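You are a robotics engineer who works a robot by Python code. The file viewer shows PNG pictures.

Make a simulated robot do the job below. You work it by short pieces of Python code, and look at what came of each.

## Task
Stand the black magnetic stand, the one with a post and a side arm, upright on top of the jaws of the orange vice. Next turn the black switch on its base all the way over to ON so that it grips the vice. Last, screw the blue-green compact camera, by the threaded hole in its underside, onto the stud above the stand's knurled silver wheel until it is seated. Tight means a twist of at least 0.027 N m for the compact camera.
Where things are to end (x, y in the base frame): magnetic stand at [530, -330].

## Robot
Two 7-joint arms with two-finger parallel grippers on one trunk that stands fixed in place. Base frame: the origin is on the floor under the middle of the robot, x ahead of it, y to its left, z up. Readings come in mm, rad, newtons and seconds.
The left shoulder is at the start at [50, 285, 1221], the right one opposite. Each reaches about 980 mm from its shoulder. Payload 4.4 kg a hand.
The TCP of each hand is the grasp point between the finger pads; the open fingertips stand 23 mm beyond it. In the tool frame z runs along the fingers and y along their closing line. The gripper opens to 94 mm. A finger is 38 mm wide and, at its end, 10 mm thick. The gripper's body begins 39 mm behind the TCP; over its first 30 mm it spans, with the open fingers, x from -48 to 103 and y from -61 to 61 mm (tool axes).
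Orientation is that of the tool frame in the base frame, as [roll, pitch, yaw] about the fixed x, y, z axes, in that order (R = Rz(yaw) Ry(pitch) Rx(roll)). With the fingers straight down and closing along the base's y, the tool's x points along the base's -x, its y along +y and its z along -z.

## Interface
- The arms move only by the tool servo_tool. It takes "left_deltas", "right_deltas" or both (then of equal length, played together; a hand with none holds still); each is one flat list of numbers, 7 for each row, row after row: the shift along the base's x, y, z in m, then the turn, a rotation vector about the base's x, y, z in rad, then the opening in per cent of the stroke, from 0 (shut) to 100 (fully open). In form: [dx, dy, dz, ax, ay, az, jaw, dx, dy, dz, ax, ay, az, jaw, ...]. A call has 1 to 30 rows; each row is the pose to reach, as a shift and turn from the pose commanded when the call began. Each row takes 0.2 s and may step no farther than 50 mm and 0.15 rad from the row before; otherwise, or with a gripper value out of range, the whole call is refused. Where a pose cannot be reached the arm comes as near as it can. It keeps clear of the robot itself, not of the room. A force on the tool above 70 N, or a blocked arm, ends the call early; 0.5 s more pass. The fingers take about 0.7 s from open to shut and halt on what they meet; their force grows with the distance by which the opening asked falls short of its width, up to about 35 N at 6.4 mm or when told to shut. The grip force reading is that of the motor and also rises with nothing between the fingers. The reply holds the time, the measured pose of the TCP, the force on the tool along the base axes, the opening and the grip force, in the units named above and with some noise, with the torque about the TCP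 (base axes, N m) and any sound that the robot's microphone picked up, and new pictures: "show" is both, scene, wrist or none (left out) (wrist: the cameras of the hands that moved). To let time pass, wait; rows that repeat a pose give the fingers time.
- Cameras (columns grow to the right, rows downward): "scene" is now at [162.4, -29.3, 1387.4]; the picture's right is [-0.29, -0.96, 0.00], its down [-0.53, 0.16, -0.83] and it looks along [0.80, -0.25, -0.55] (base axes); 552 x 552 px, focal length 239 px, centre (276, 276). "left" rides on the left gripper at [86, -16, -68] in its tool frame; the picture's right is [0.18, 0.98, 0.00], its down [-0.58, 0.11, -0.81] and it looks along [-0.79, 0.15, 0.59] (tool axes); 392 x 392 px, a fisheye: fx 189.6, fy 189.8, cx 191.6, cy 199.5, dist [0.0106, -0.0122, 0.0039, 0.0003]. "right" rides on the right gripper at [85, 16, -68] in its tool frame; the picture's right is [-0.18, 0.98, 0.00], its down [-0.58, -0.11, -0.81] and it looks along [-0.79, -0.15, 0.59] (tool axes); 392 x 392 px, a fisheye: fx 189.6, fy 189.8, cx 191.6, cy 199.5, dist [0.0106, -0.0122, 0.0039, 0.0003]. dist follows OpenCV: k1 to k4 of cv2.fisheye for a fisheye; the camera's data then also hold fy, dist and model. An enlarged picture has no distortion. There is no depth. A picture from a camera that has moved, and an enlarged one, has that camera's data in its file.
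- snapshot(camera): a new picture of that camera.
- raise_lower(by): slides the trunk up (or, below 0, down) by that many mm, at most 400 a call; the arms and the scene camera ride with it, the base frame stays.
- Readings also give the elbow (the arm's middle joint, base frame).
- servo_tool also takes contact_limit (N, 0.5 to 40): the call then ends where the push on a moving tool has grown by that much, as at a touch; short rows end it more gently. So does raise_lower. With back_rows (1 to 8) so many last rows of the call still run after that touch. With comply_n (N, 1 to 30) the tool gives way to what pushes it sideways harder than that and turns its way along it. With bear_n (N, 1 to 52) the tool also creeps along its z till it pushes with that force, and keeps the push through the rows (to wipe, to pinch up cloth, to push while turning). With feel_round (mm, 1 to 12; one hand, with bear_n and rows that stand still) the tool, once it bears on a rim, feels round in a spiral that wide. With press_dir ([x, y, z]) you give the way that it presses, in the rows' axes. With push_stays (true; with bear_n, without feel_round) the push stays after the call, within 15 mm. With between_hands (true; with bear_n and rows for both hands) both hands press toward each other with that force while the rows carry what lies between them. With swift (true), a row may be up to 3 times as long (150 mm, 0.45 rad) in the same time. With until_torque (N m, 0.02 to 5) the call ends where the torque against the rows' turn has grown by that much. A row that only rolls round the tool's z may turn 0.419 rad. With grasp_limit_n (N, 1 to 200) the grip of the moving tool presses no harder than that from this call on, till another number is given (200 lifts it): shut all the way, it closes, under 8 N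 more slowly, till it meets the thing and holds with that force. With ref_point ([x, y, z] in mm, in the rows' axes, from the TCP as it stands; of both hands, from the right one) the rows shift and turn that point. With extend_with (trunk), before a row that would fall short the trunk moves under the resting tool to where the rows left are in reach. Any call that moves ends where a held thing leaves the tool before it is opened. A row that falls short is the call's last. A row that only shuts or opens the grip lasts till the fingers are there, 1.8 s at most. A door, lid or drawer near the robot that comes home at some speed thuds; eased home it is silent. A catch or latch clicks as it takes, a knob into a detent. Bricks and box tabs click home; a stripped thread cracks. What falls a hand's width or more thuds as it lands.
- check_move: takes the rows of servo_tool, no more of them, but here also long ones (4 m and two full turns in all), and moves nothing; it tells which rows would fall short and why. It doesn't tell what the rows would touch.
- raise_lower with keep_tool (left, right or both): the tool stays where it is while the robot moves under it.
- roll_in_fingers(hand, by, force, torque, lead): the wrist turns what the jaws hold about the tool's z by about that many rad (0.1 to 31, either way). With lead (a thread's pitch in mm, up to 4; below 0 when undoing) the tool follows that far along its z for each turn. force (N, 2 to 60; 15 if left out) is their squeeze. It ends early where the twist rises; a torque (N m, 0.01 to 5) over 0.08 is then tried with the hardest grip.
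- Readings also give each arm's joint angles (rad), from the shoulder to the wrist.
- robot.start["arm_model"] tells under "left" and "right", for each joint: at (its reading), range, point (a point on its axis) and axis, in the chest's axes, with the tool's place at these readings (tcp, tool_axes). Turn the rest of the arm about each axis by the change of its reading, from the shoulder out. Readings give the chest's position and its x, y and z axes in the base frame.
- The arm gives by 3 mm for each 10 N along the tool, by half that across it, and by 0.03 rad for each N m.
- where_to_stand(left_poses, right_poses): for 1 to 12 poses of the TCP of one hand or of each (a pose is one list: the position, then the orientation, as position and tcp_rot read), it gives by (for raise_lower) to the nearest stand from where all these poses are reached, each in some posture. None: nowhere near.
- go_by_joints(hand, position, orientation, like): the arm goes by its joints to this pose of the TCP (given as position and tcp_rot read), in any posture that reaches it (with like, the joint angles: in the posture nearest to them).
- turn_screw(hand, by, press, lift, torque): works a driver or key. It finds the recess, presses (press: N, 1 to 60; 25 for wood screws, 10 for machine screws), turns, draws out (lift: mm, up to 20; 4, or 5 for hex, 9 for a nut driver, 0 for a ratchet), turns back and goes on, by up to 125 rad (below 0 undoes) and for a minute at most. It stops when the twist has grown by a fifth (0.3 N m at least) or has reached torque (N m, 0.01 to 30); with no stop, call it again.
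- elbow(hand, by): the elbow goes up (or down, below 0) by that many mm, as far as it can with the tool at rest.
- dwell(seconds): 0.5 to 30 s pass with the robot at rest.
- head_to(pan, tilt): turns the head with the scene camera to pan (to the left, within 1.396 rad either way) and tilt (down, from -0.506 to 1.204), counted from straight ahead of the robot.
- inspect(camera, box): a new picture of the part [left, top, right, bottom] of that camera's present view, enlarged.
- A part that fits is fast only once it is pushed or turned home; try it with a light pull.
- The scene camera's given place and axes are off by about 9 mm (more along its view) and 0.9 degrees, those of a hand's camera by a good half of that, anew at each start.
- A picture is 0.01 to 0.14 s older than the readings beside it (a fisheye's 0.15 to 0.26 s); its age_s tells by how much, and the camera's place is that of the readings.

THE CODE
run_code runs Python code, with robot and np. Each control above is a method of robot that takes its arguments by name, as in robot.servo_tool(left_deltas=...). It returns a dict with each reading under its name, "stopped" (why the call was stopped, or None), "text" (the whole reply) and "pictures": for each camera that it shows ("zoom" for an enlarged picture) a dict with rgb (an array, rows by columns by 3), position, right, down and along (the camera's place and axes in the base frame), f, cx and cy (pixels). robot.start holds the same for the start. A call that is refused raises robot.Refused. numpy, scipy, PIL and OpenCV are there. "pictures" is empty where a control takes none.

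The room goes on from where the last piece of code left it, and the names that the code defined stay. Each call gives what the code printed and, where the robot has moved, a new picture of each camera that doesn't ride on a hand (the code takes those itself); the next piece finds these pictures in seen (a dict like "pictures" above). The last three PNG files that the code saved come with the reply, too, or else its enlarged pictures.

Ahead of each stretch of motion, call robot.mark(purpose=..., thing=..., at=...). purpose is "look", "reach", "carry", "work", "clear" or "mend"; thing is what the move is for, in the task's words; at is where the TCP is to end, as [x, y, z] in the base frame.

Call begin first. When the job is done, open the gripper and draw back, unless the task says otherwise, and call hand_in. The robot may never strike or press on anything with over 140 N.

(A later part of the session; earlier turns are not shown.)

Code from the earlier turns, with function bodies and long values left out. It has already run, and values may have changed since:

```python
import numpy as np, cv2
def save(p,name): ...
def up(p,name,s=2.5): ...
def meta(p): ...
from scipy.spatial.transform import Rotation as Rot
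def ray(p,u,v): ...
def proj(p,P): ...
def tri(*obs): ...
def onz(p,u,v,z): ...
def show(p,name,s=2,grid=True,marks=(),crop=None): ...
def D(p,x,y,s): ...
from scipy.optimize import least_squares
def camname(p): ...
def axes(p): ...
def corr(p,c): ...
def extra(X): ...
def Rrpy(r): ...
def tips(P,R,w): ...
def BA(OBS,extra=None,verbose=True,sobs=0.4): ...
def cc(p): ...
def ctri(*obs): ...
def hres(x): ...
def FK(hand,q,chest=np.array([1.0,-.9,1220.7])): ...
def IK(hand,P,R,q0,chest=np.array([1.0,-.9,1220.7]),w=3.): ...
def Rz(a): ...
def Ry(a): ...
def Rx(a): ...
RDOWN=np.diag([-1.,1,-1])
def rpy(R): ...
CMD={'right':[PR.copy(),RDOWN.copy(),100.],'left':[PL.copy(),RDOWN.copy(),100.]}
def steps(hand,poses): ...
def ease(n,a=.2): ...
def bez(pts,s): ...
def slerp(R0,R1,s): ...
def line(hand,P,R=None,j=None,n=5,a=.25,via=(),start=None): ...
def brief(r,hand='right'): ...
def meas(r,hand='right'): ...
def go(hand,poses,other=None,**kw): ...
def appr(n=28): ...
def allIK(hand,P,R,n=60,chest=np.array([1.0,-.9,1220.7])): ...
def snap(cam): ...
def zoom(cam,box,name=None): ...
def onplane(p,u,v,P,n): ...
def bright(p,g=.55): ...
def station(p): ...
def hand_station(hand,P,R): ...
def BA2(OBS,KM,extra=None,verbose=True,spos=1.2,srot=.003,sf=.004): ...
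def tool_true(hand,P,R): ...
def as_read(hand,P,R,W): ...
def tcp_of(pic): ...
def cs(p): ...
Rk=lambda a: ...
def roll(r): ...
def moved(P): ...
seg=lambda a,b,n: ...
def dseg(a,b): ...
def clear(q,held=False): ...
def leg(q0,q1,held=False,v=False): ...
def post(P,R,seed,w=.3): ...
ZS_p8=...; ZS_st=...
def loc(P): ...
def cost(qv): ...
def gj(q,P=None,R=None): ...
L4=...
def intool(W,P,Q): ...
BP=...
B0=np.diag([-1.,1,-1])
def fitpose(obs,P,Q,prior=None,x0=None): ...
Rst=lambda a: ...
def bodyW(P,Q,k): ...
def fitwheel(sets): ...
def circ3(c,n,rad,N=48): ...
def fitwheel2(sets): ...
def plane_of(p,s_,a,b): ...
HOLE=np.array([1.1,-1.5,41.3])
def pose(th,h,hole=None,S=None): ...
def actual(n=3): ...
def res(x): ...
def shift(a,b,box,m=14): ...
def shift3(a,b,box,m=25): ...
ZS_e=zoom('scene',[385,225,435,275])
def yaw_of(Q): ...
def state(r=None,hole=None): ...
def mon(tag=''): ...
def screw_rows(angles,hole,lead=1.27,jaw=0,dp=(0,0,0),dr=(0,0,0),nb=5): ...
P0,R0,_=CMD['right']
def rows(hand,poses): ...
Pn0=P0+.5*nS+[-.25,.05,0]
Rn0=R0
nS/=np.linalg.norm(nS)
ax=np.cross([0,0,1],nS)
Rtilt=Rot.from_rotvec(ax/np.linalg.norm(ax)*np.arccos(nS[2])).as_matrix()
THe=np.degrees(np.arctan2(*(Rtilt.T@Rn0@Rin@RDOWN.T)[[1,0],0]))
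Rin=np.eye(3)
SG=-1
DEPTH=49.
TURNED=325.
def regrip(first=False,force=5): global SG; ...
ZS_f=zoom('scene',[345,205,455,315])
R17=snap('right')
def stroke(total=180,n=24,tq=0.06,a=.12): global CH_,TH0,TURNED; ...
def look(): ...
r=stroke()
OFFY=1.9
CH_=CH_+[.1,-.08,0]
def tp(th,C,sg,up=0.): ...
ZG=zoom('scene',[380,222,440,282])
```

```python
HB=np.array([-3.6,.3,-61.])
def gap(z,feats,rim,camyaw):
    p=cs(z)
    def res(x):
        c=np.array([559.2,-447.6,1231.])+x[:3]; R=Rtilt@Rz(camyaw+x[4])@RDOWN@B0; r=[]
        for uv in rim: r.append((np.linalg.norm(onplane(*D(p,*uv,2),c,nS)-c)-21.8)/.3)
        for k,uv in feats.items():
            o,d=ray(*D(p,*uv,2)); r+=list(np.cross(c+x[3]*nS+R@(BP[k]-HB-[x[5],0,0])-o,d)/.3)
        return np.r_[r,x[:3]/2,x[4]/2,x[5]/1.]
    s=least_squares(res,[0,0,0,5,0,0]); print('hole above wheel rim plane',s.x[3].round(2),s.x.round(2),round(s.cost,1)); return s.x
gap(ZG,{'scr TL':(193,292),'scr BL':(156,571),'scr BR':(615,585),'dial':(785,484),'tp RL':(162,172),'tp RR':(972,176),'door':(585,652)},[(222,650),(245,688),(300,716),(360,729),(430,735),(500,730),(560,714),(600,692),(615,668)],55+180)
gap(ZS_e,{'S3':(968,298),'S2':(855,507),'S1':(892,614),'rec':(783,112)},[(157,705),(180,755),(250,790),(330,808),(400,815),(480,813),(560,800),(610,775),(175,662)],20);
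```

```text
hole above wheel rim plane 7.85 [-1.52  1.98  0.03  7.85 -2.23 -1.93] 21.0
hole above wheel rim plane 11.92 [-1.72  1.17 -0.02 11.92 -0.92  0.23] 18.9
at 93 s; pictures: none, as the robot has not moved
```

```python
import io,contextlib
def cycle():
    with contextlib.redirect_stdout(io.StringIO()): r=regrip()
    print('regrip',r['stopped'],r['right_grip_width'],r['right_grip_force'],r.get('right_mean force'),r.get('heard'))
    if r['stopped'] or not 33<r['right_grip_width']<38 or np.linalg.norm(r['right_ft_force'])>7: return r,False
    b=io.StringIO()
    with contextlib.redirect_stdout(b): r=stroke()
    print('stroke',r['time'],r['stopped'],r['right_grip_width'],r['right_ft_force'],r['right_wrist_torque'],r.get('heard')); print('  ',' / '.join(b.getvalue().splitlines()[-2:]))
    return r,not r['stopped'] and np.linalg.norm(r['right_ft_force'])<7
for i in range(2):
    r,ok=cycle()
    if not ok: break
ZB=look()
ZG2=zoom('scene',[380,222,440,282]); print('dial',shift(ZG,ZG2,(690,410,880,630),20),'wheel',shift(ZG,ZG2,(240,700,600,790),20))
```

```text
regrip None 35.4 3.3 [-0.1, 0.6, -0.22] None
stroke 104.3 None 35.3 [0.2, -0.5, 0.4] [0.13, 0.04, 0.05] None
   turned 180 total 685.0 / pic h -2.37 lat [-1.91 -0.6 ] | read h -2.87 lat [-1.73  0.32] yaw 54.9 tilt [ 0.08 -0.08] twist 0.061
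regrip None 35.4 3.2 [-2.52, 0.93, -0.29] None
stroke 115.9 None 35.4 [1.7, -3.0, 1.4] [-0.07, -0.01, 0.0] None
   turned 180 total 865.0 / pic h -3.52 lat [-0.   -1.18] | read h -3.03 lat [-0.47 -0.25] yaw 54.8 tilt [0.08 0.02] twist -0.004
 {'post': [0.3, -0.9, np.float64(0.94)], 'knob1': [0.0, 0.0, np.float64(0.97)], 'fine': [1.6, 1.0, np.float64(0.96)], 'knob2': [2.4, 2.0, np.float64(0.9)], 'stem': [2.6, 2.2, np.float64(0.95)]}
dial [-2.21  3.22  0.98] wheel [-0.99 -0.95  0.98]
at 119 s; pictures: scene, a.png, b.png
```

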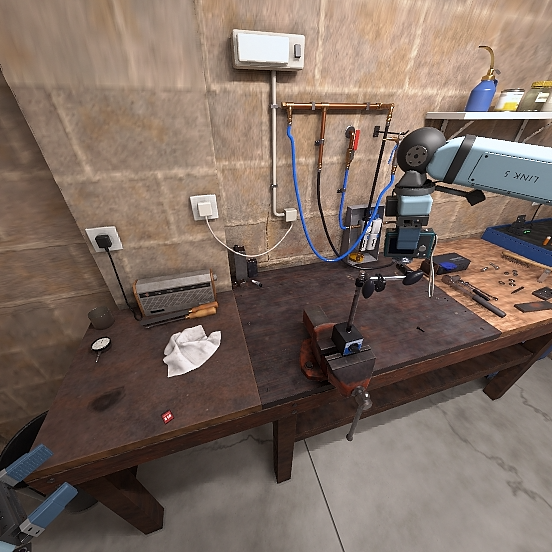

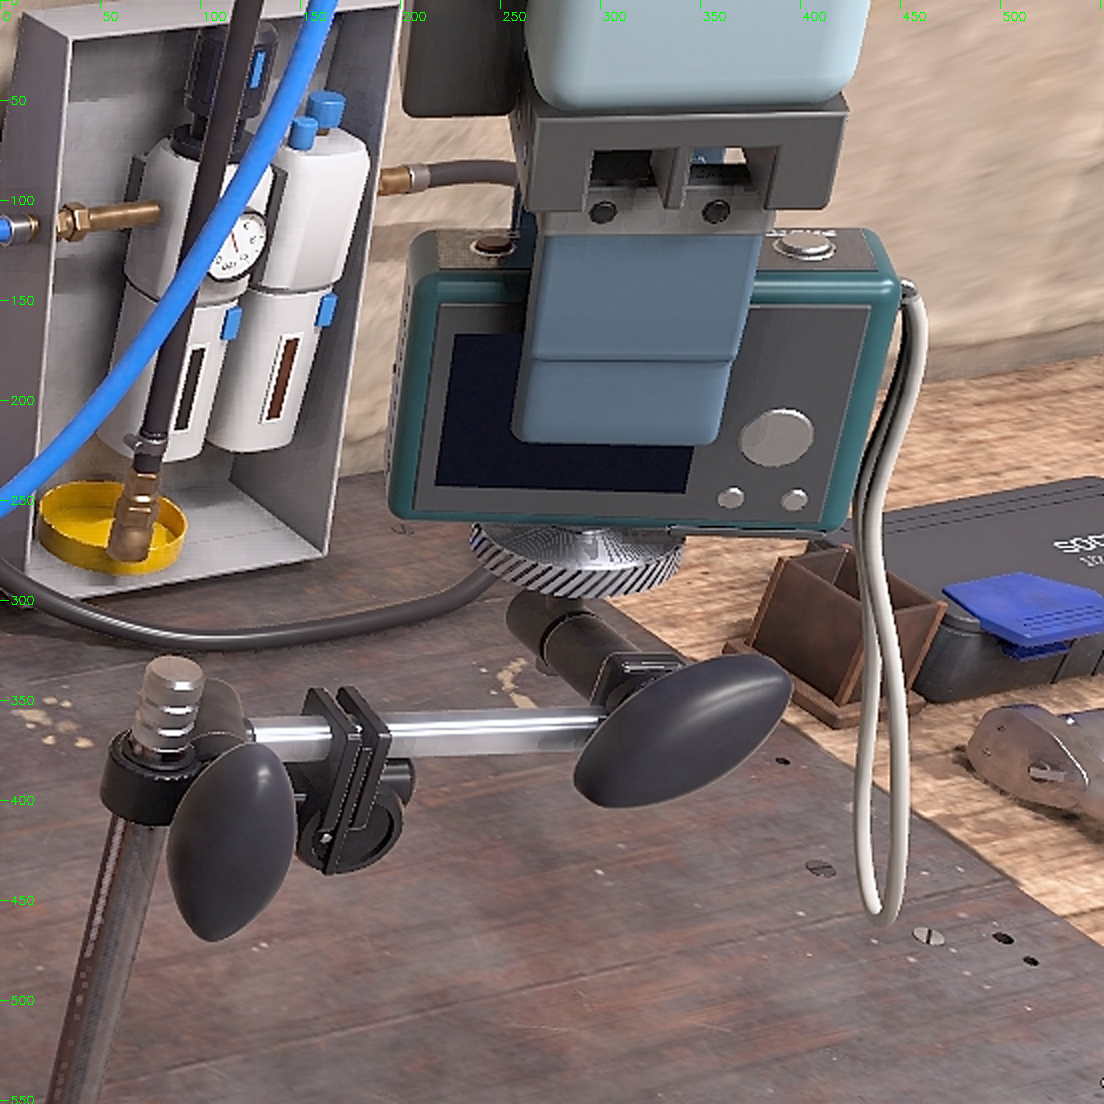

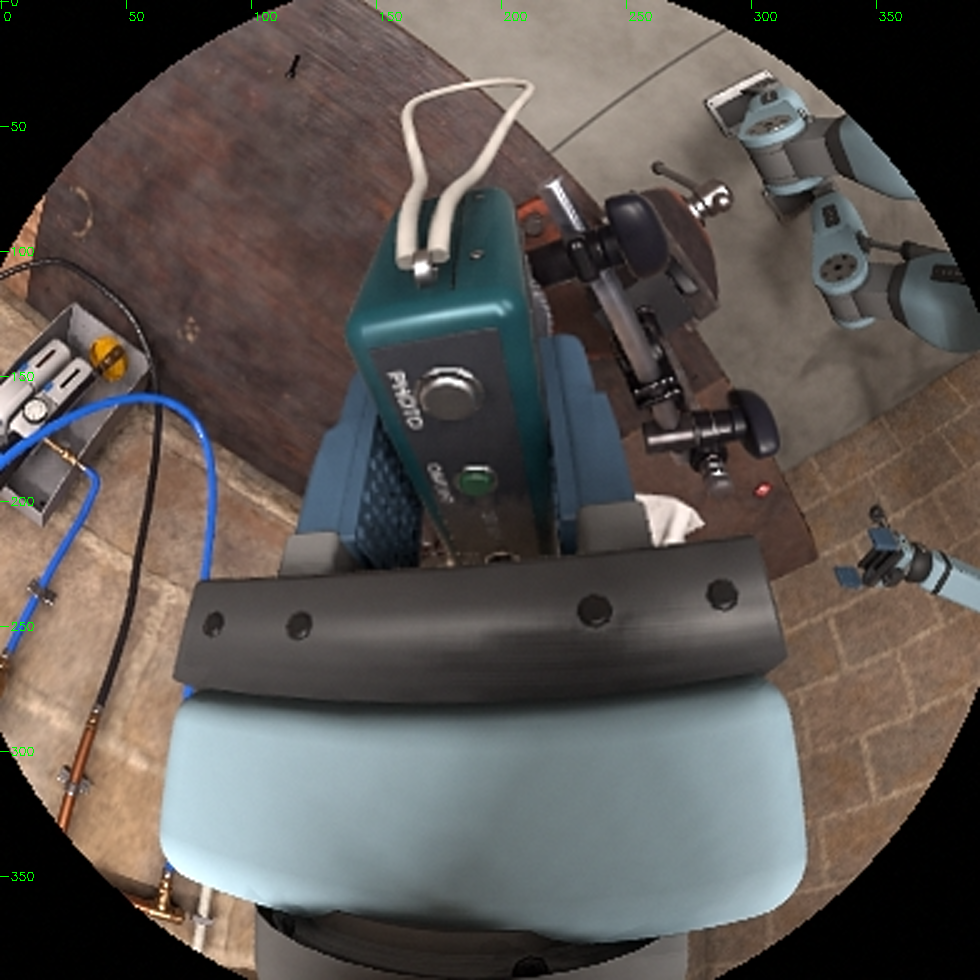

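```python
def tp(th,C,sg,up=0.):
    R=Rtilt@Rz(th)@RDOWN; return C+up*nS-R@np.array([0,(2.4 if sg>0 else -1.9),DEPTH]),R
for i in range(2):
    r,ok=cycle()
    if not ok: break
ZB=look()
ZG3=zoom('scene',[380,222,440,282]); print('dial',shift(ZG,ZG3,(690,410,880,630),20),'wheel',shift(ZG,ZG3,(240,700,600,790),20))
```

```text
regrip None 35.4 4.1 [-0.22, 0.2, 0.09] None
stroke 130.5 None 35.6 [0.8, 2.5, 0.0] [0.05, 0.08, -0.01] None
   turned 180 total 1045.0 / pic h -3.90 lat [-1.34  0.19] | read h -3.24 lat [-0.53  0.24] yaw 54.9 tilt [ 0.16 -0.07] twist 0.004
regrip None 35.6 3.9 [-0.02, -0.24, -0.24] None
stroke 141.9 None 35.6 [-0.4, 1.7, 0.4] [0.02, -0.04, 0.01] None
   turned 180 total 1225.0 / pic h -4.22 lat [ 0.14 -0.47] | read h -4.97 lat [-0.51 -1.12] yaw 54.8 tilt [0.03 0.05] twist 0.005
 {'post': [0.3, -1.0, np.float64(0.92)], 'knob1': [0.0, 0.0, np.float64(0.98)], 'fine': [1.3, 1.2, np.float64(0.95)], 'knob2': [2.1, 2.6, np.float64(0.89)], 'stem': [2.0, 3.2, np.float64(0.94)]}
dial [-2.98  7.39  0.97] wheel [-1.02 -1.1   0.95]
at 145 s; pictures: scene, a.png, b.png
```

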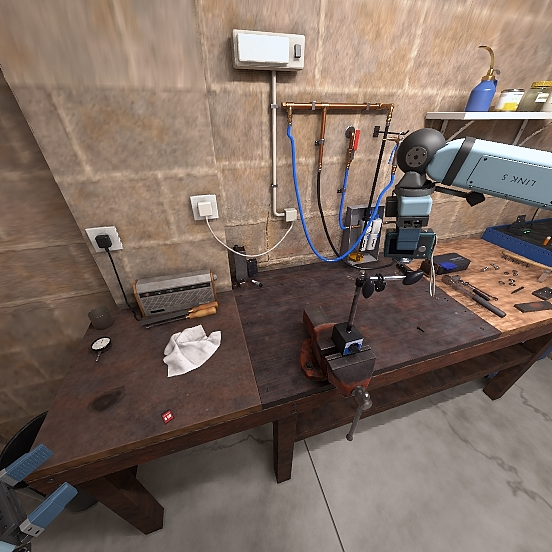

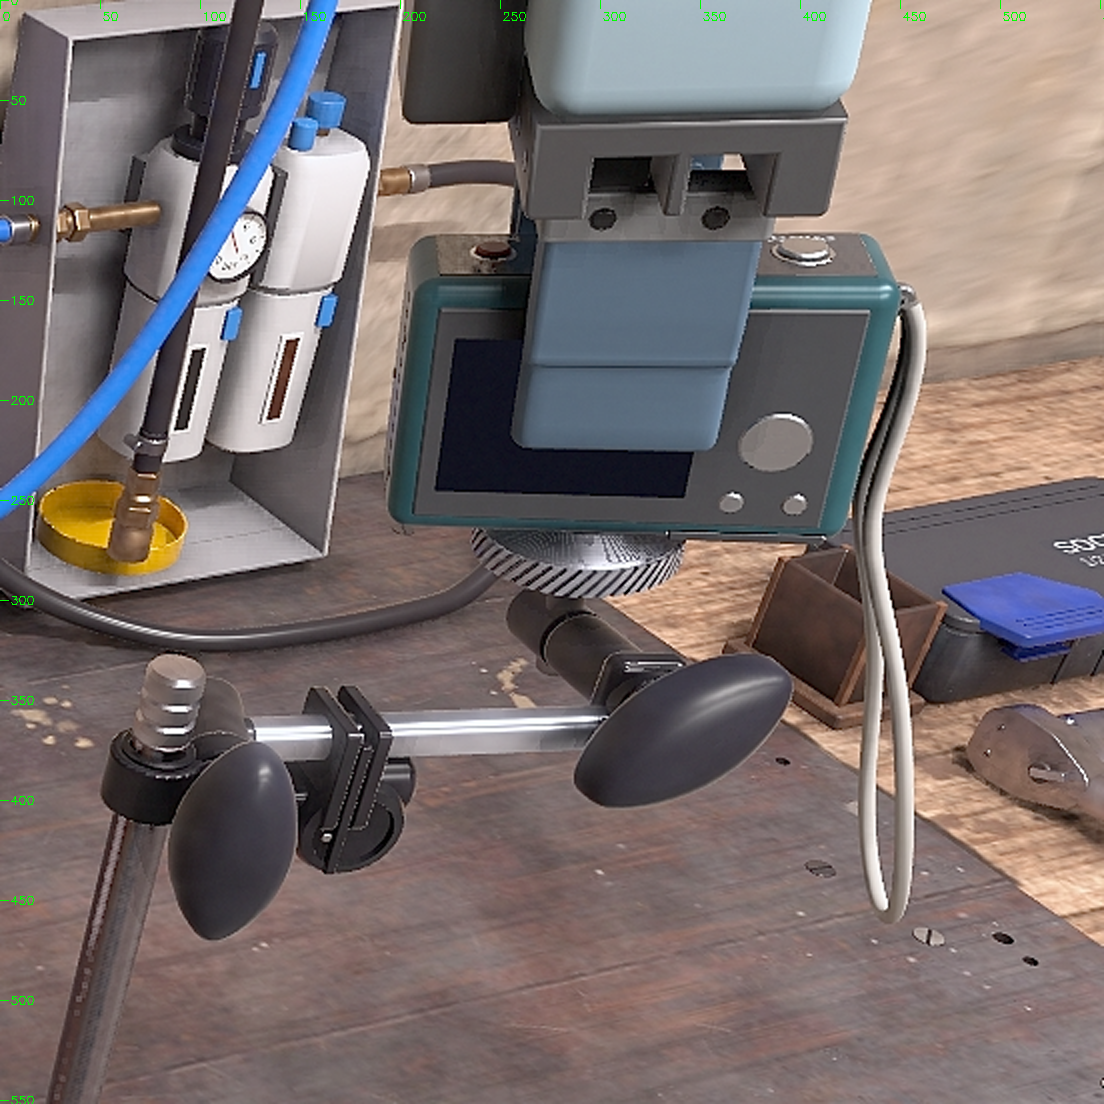

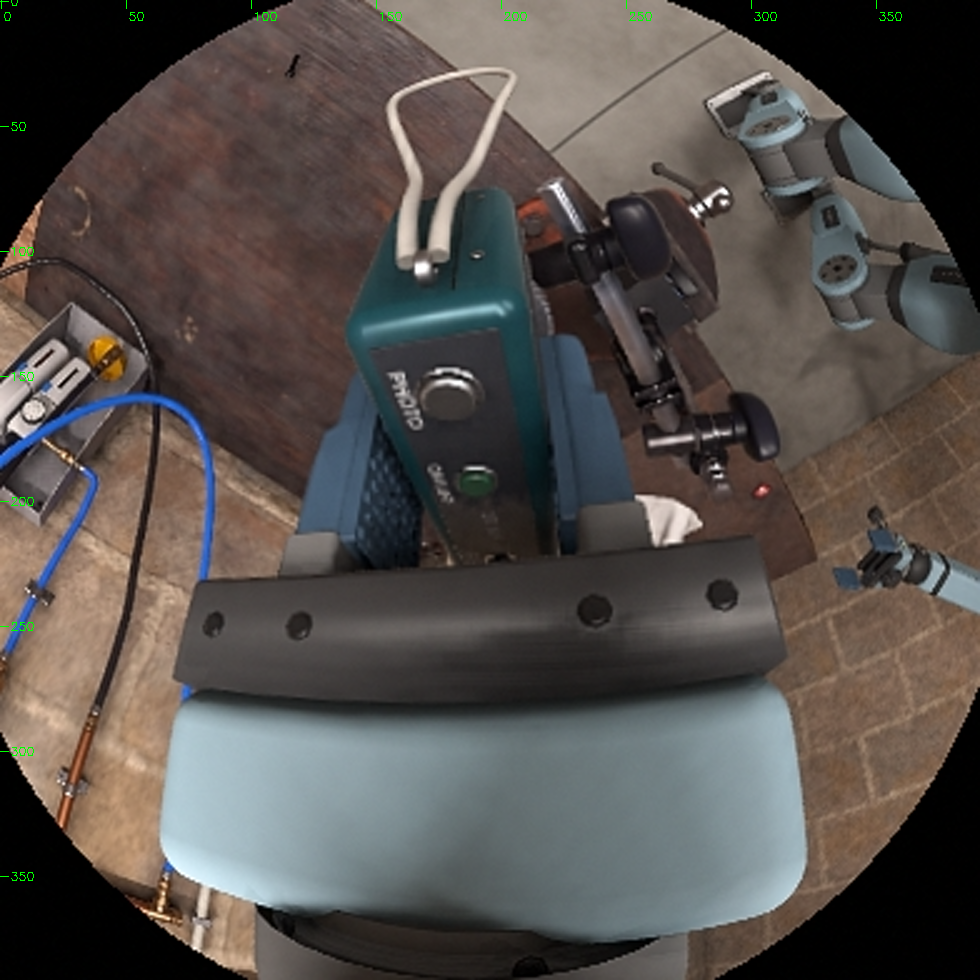

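```python
def basecheck(save_=True):
    z=zoom('scene',[325,318,385,378])
    print({k:shift(ZS_p8,z,b).tolist() for k,b in {'label':(350,400,690,690),'base RL':(120,100,260,220),'base FR':(640,320,740,420),'foot':(380,180,500,300),'jaw RR':(740,480,880,620),'jaw FL':(30,740,200,1000),'jaw FR':(860,690,980,790)}.items()})
    if save_: show(bright(z,.7),'a.png',2)
    return z
zb_=basecheck()
z=zoom('scene',[355,240,430,315]); print({k:shift(ZS_st,z,b,30).tolist() for k,b in {'post':(50,450,160,600),'knob1':(90,600,290,880),'fine':(290,500,450,780),'knob2':(690,450,1010,680),'bg bowl':(30,180,200,340),'bg screw':(1010,740,1090,790)}.items()})
show(z,'b.png',2)
```

```text
{'label': [1.33, -6.03, 0.98], 'base RL': [1.0, -5.76, 0.99], 'base FR': [1.48, -6.02, 0.98], 'foot': [1.09, -6.32, 0.97], 'jaw RR': [1.92, -5.89, 0.91], 'jaw FL': [1.27, -5.81, 0.99], 'jaw FR': [1.98, -5.93, 0.91]}
{'post': [1.3, -7.15, 0.92], 'knob1': [0.99, -6.19, 0.98], 'fine': [2.34, -4.93, 0.95], 'knob2': [3.08, -3.6, 0.89], 'bg bowl': [0.69, -3.17, 0.98], 'bg screw': [1.6, -3.13, 0.93]}
at 145 s; pictures: a.png, b.png
```

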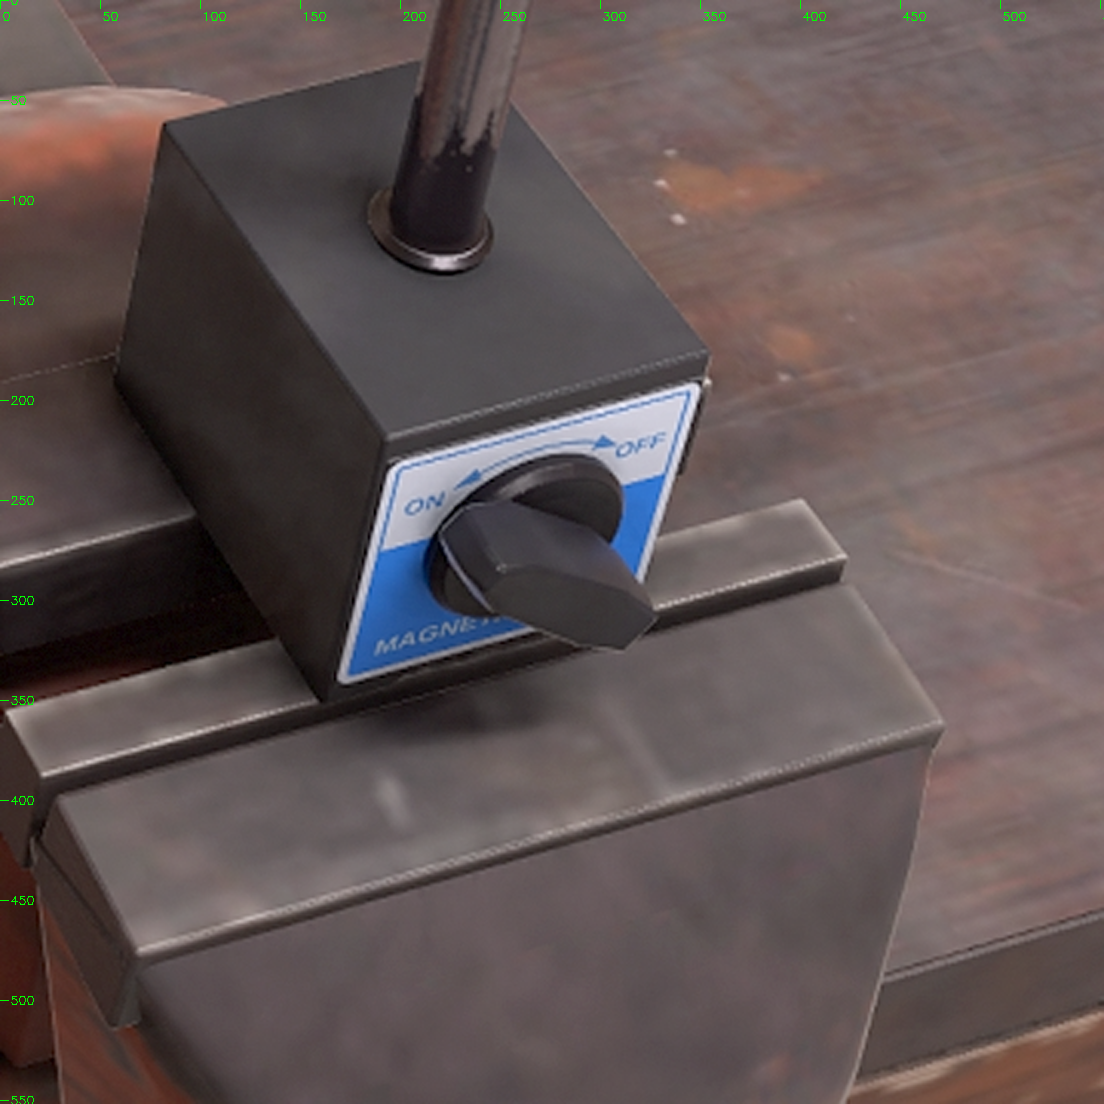

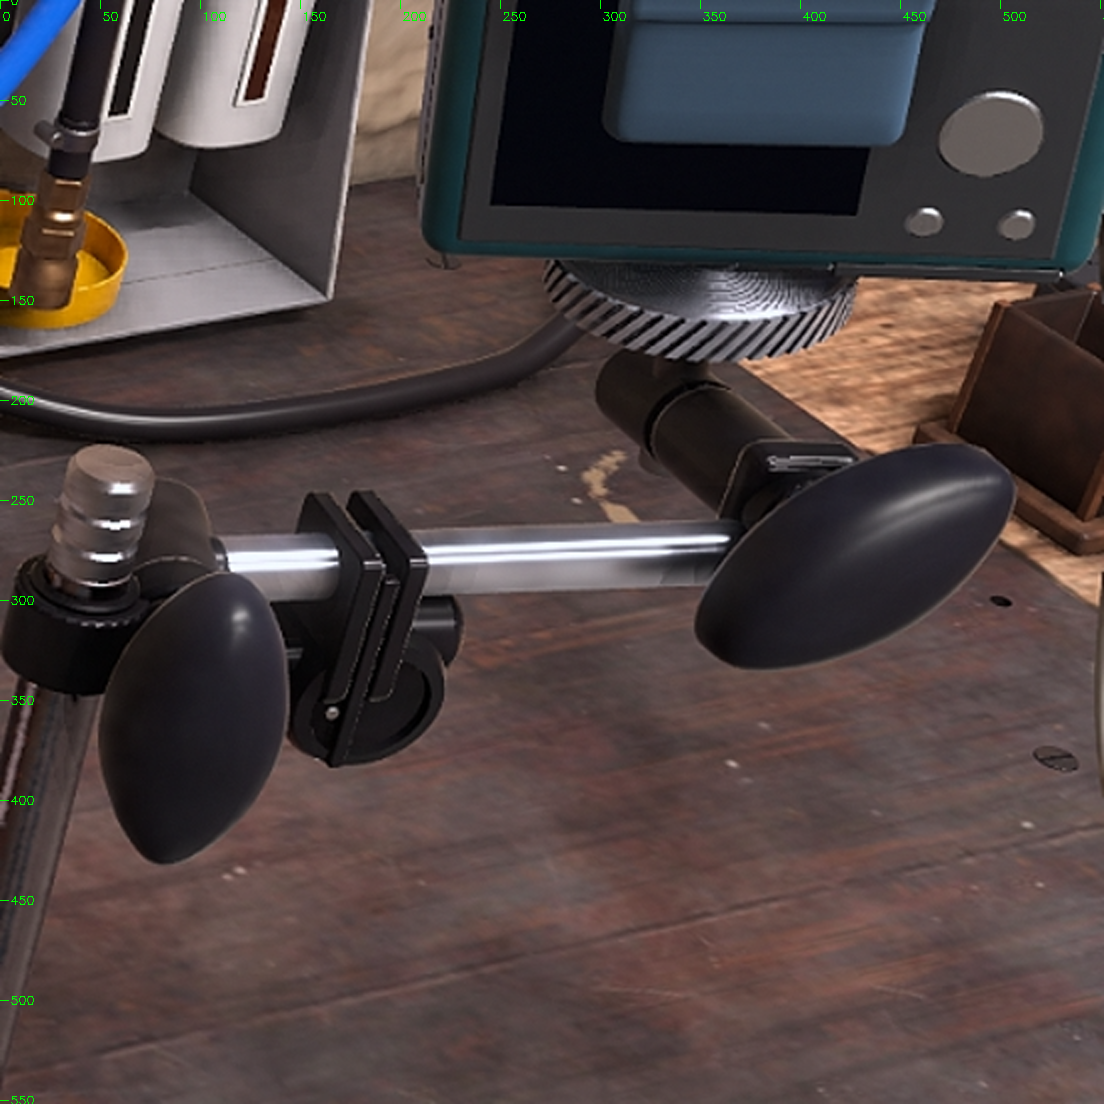

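```python
for i in range(2):
    r,ok=cycle()
    if not ok: break
ZB=look()
ZG4=zoom('scene',[380,222,440,282]); print('dial',shift(ZG,ZG4,(690,410,880,630),25),'wheel',shift(ZG,ZG4,(240,720,600,790),20))
```

```text
regrip None 35.2 7.7 [0.25, -0.31, 0.48] None
stroke 155.9 None 35.2 [1.1, 1.8, 0.1] [0.06, 0.08, -0.04] None
   turned 180 total 1405.0 / pic h -4.87 lat [-0.67  1.5 ] | read h -5.90 lat [-1.41 -0.33] yaw 54.8 tilt [0.23 0.04] twist -0.026
regrip None 35.5 4.1 [-0.73, -0.07, -0.1] None
stroke 166.0 stopped in row 18 (right hand): the torque grew by the amount asked; the commanded pose is now the measured one 36.0 [0.4, -1.5, 1.4] [-0.05, -0.04, 0.04] None
   turned 126.3 total 1531.3 / pic h -4.63 lat [-0.18 -0.96] | read h -4.76 lat [ 0.16 -1.95] yaw 108.7 tilt [-0.06 -0.26] twist 0.032
 {'post': [0.4, -1.4, np.float64(0.91)], 'knob1': [0.0, 0.0, np.float64(0.97)], 'fine': [1.5, 1.3, np.float64(0.95)], 'knob2': [2.6, 2.6, np.float64(0.9)], 'stem': [2.5, 2.8, np.float64(0.83)]}
dial [-7.71 23.88  0.26] wheel [-0.42 -3.26  0.88]
at 170 s; pictures: scene, a.png, b.png
```

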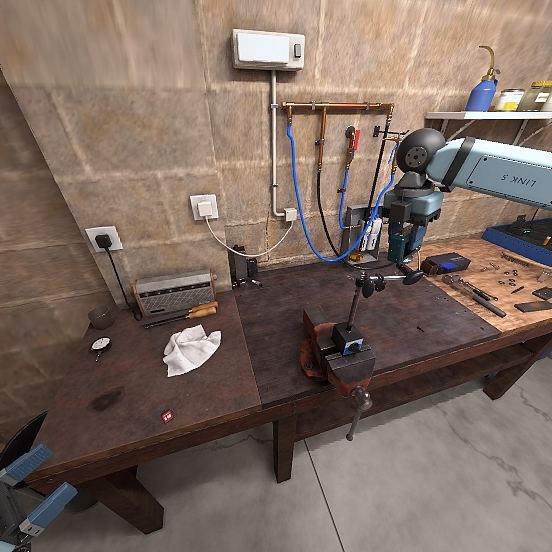

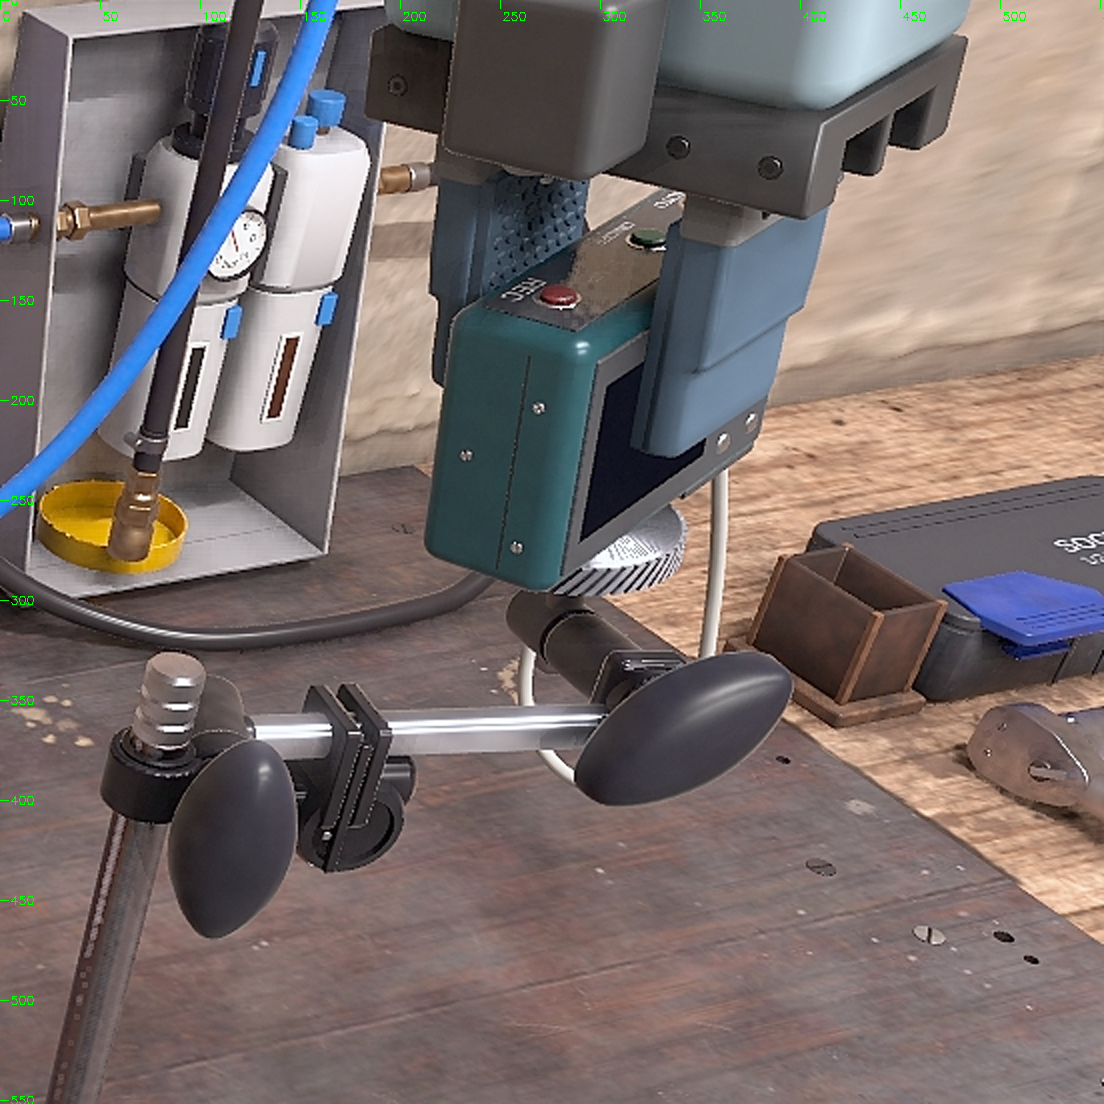

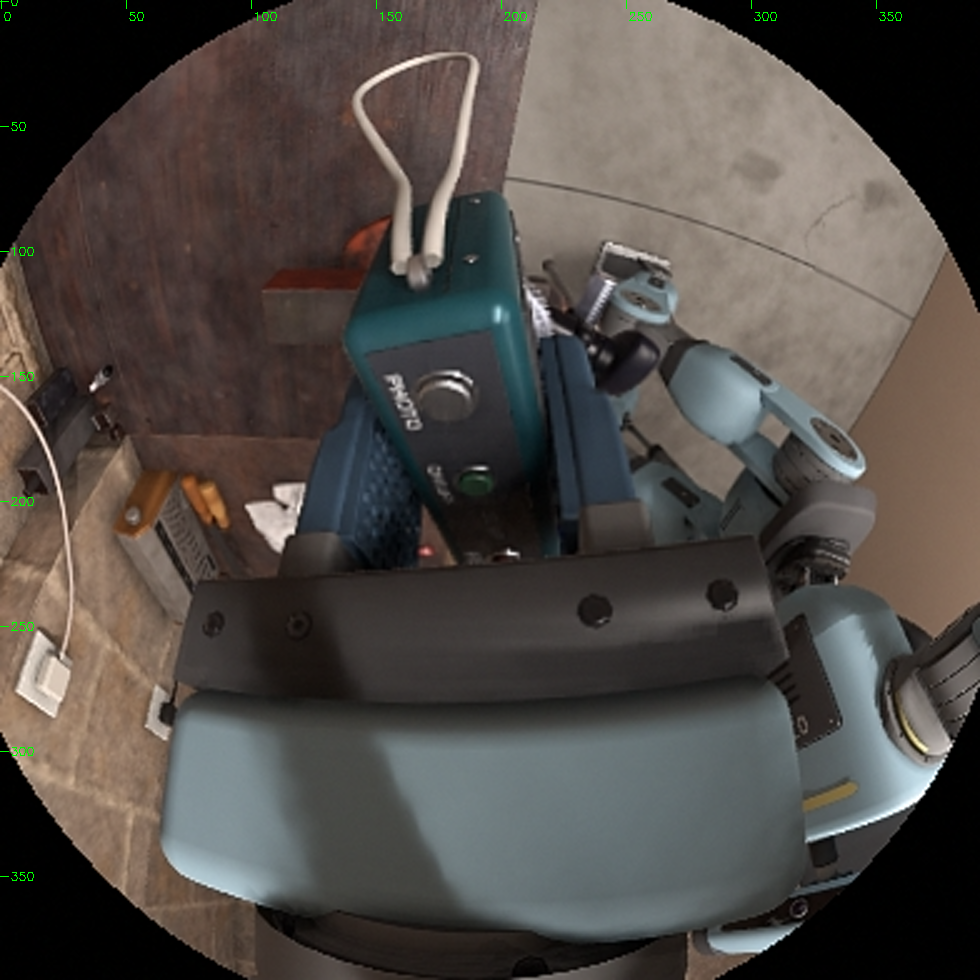

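```python
tw=[]
for i in range(4):
    rr=robot.dwell(seconds=0.5); tw.append(np.array(rr['right_wrist_torque'])@nS)
print('twist',np.round(tw,3),np.mean(tw).round(3),rr['right_grip_width'],rr['right_grip_force'],rr['right_mean force'],rr.get('heard'))
ZG5=zoom('scene',[380,225,435,280]); show(bright(ZG5,.7),'a.png',2)
ZH5=zoom('right',[125,60,245,180]); show(bright(ZH5,.7),'b.png',2.5)
c=proj(cc(L4),[559,-447,1235]); ZL5=zoom('left',[c[0]-14,c[1]-10,c[0]+14,c[1]+18]); show(bright(ZL5,.6),'c.png',2.5)
```

```text
twist [0.071 0.095 0.111 0.074] 0.088 35.7 5.7 [0.96, -1.91, 0.24] None
at 172 s; pictures: scene, a.png, b.png, c.png
```

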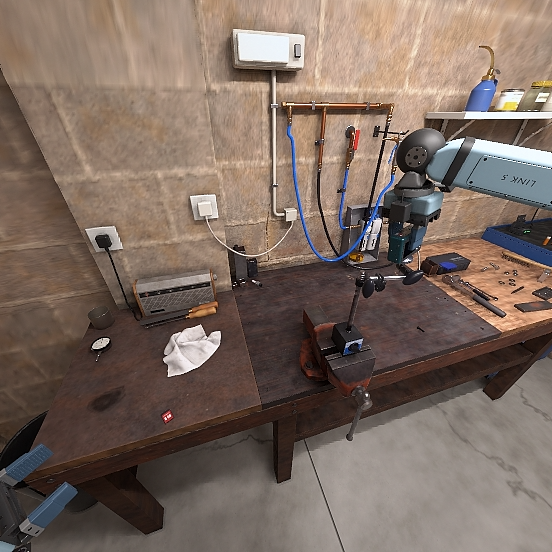

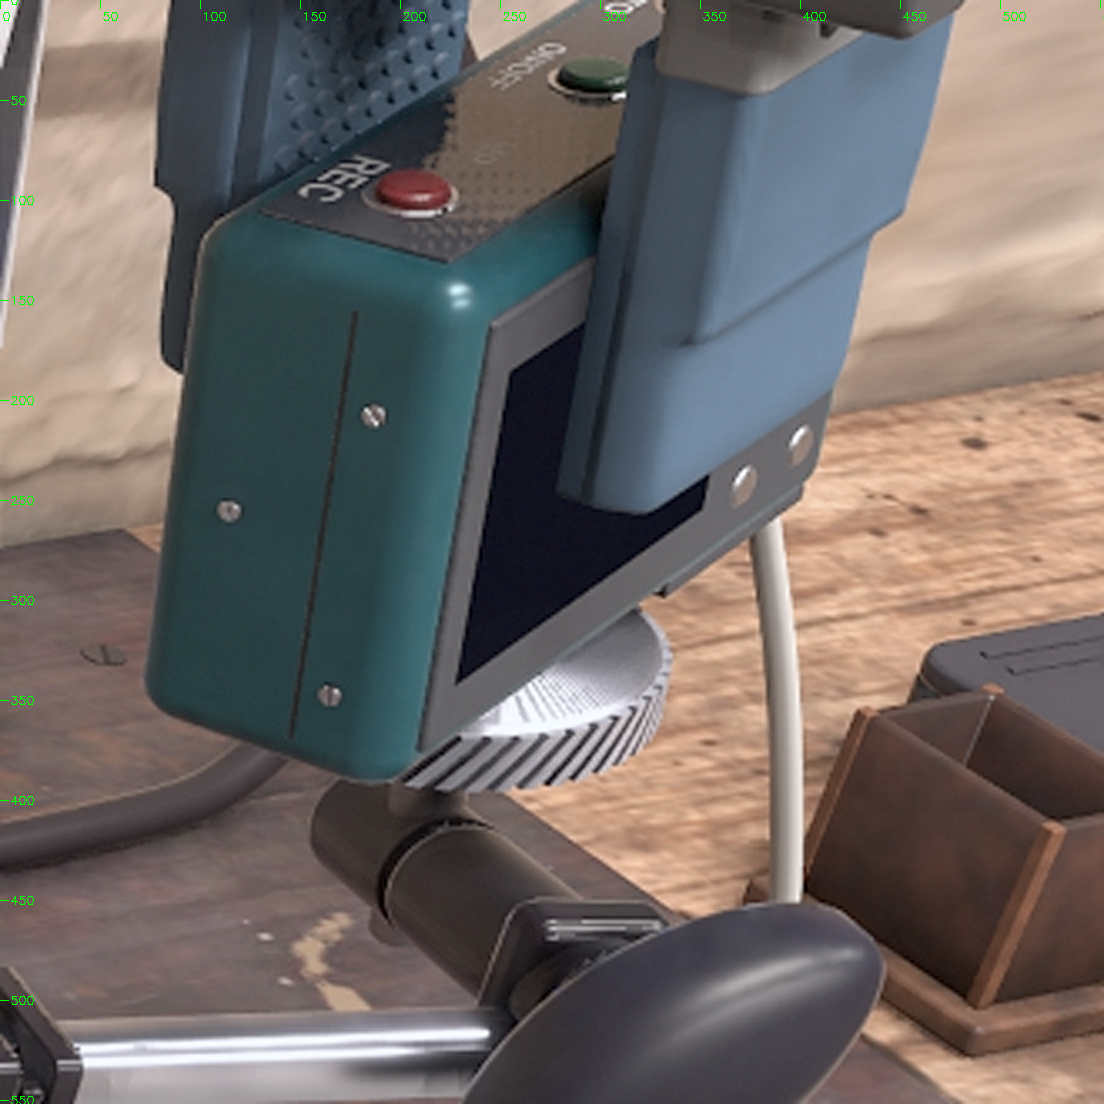

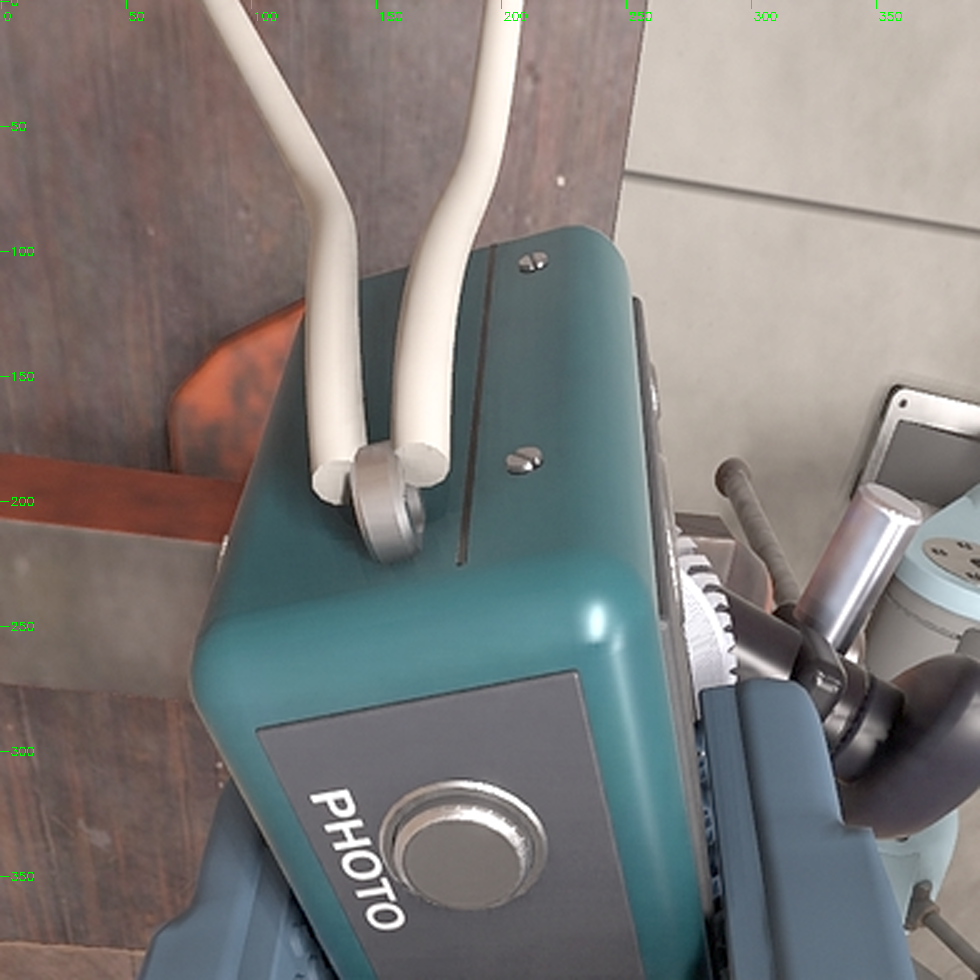

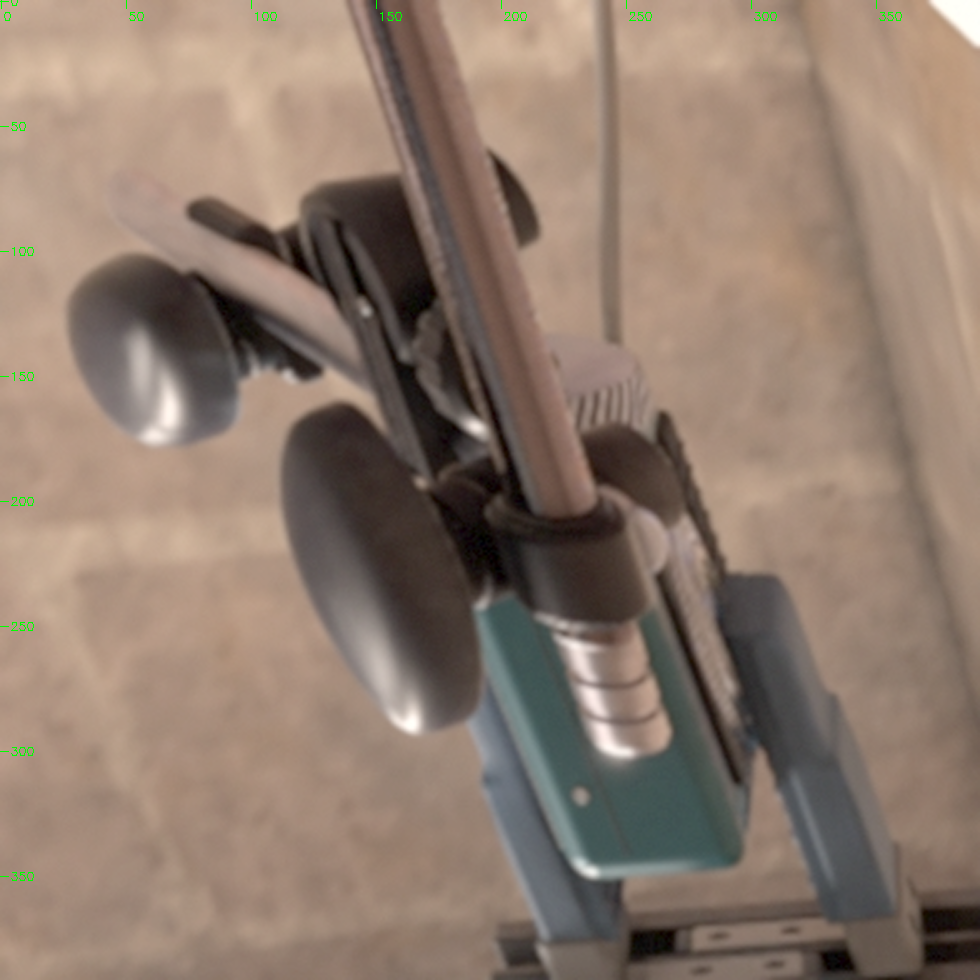

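```python
gap(ZG5,{'S3':(373,415),'S2':(229,510),'S1':(329,695),'rec':(413,184),'tp FL':(257,210),'tp RL':(448,262),'scr TL':(511,374),'scr BL':(456,685),'onoff':(594,71)},[(480,735),(540,731),(600,716),(645,695),(668,668),(667,635),(647,610)],108.7+180+1.5)
zb2=zoom('scene',[345,205,455,315]); print({k:shift(ZB,zb2,b).tolist() for k,b in {'end screws':(440,380,570,570),'rec':(500,270,600,320),'knob2':(570,650,800,810),'finger':(640,330,780,460)}.items()})
```

```text
hole above wheel rim plane 3.94 [-1.45  1.06 -0.3   3.94 -0.06 -0.83] 13.7
{'end screws': [-0.18, 0.35, 0.82], 'rec': [-0.05, 0.07, 0.88], 'knob2': [0.03, 0.06, 0.95], 'finger': [-0.04, -0.03, 1.0]}
at 172 s; pictures: 226_zoom.png
```

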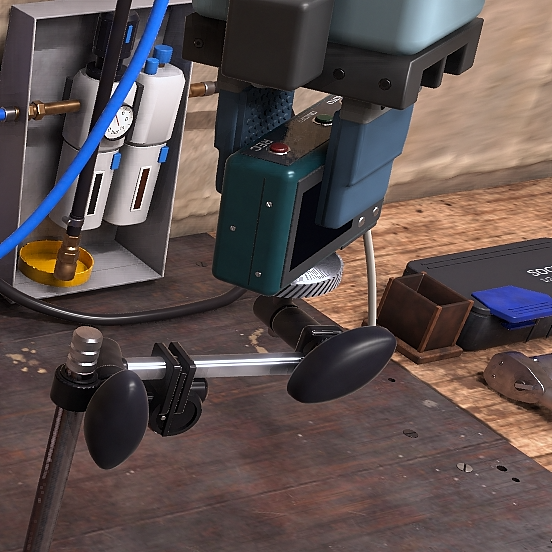

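```python
robot.mark(purpose='clear',thing='blue-green compact camera',at=[440,-540,1380])
P0,R0,_=CMD['right']
Pend=np.array([440,-540,1380.])
ps=[(P0,R0,80)]+[(P0+nS*u,R0,j) for u,j in[(8,85),(28,95),(52,100)]]
st_=(P0+nS*52,R0,100)
ps+=[(bez([st_[0],P0+nS*100,Pend],s),R0,100) for s in np.array([.2,.38,.54,.68,.8,.9,.97,1])]
print(steps('right',ps)); ck=robot.check_move(right_deltas=rows('right',ps)); print(ck['text'])
if ck['text'].startswith('every'):
    r=go('right',ps)
    zf=zoom('scene',[345,205,455,315]); show(bright(zf,.7),'a.png',2)
    print({k:shift(zb2,zf,b).tolist() for k,b in {'end screws':(440,380,570,570),'rec':(500,270,600,320),'knob2':(570,650,800,810),'post':(130,650,220,760)}.items()})
    basecheck(False); zg=zoom('scene',[290,210,460,400]); show(bright(zg,.8),'b.png',2)
    show(snap('right'),'c.png',2.5)
```

```text
(np.float64(30.0), 0.0)
every row is in reach
t 174.7 stopped None
   right_position [438.0, -538.1, 1379.4]
   right_tcp_rot [3.061, -0.124, -1.245]
   right_ft_force [0.0, -0.1, -0.4]
   right_wrist_torque [0.01, 0.03, 0.01]
   right_grip_width 93.6
   right_grip_force 0.0
   right_joint angles [2.484, 1.393, -2.058, 1.93, -1.389, 2.011, 1.756]
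   right_elbow [111.4, -694.3, 1404.4]
   right joints allow a turn about the tool's z of [1.222, -4.712]
{'end screws': [-0.1, -0.04, 0.84], 'rec': [-0.23, -0.11, 0.56], 'knob2': [-0.26, -0.14, 0.94], 'post': [-0.15, -0.11, 0.93]}
{'label': [1.37, -7.79, 0.98], 'base RL': [0.62, -7.42, 0.98], 'base FR': [1.56, -8.01, 0.97], 'foot': [1.29, -8.11, 0.98], 'jaw RR': [1.58, -7.45, 0.91], 'jaw FL': [0.4, -7.21, 0.98], 'jaw FR': [2.21, -7.51, 0.93]}
at 175 s; pictures: scene, a.png, b.png, c.png
```

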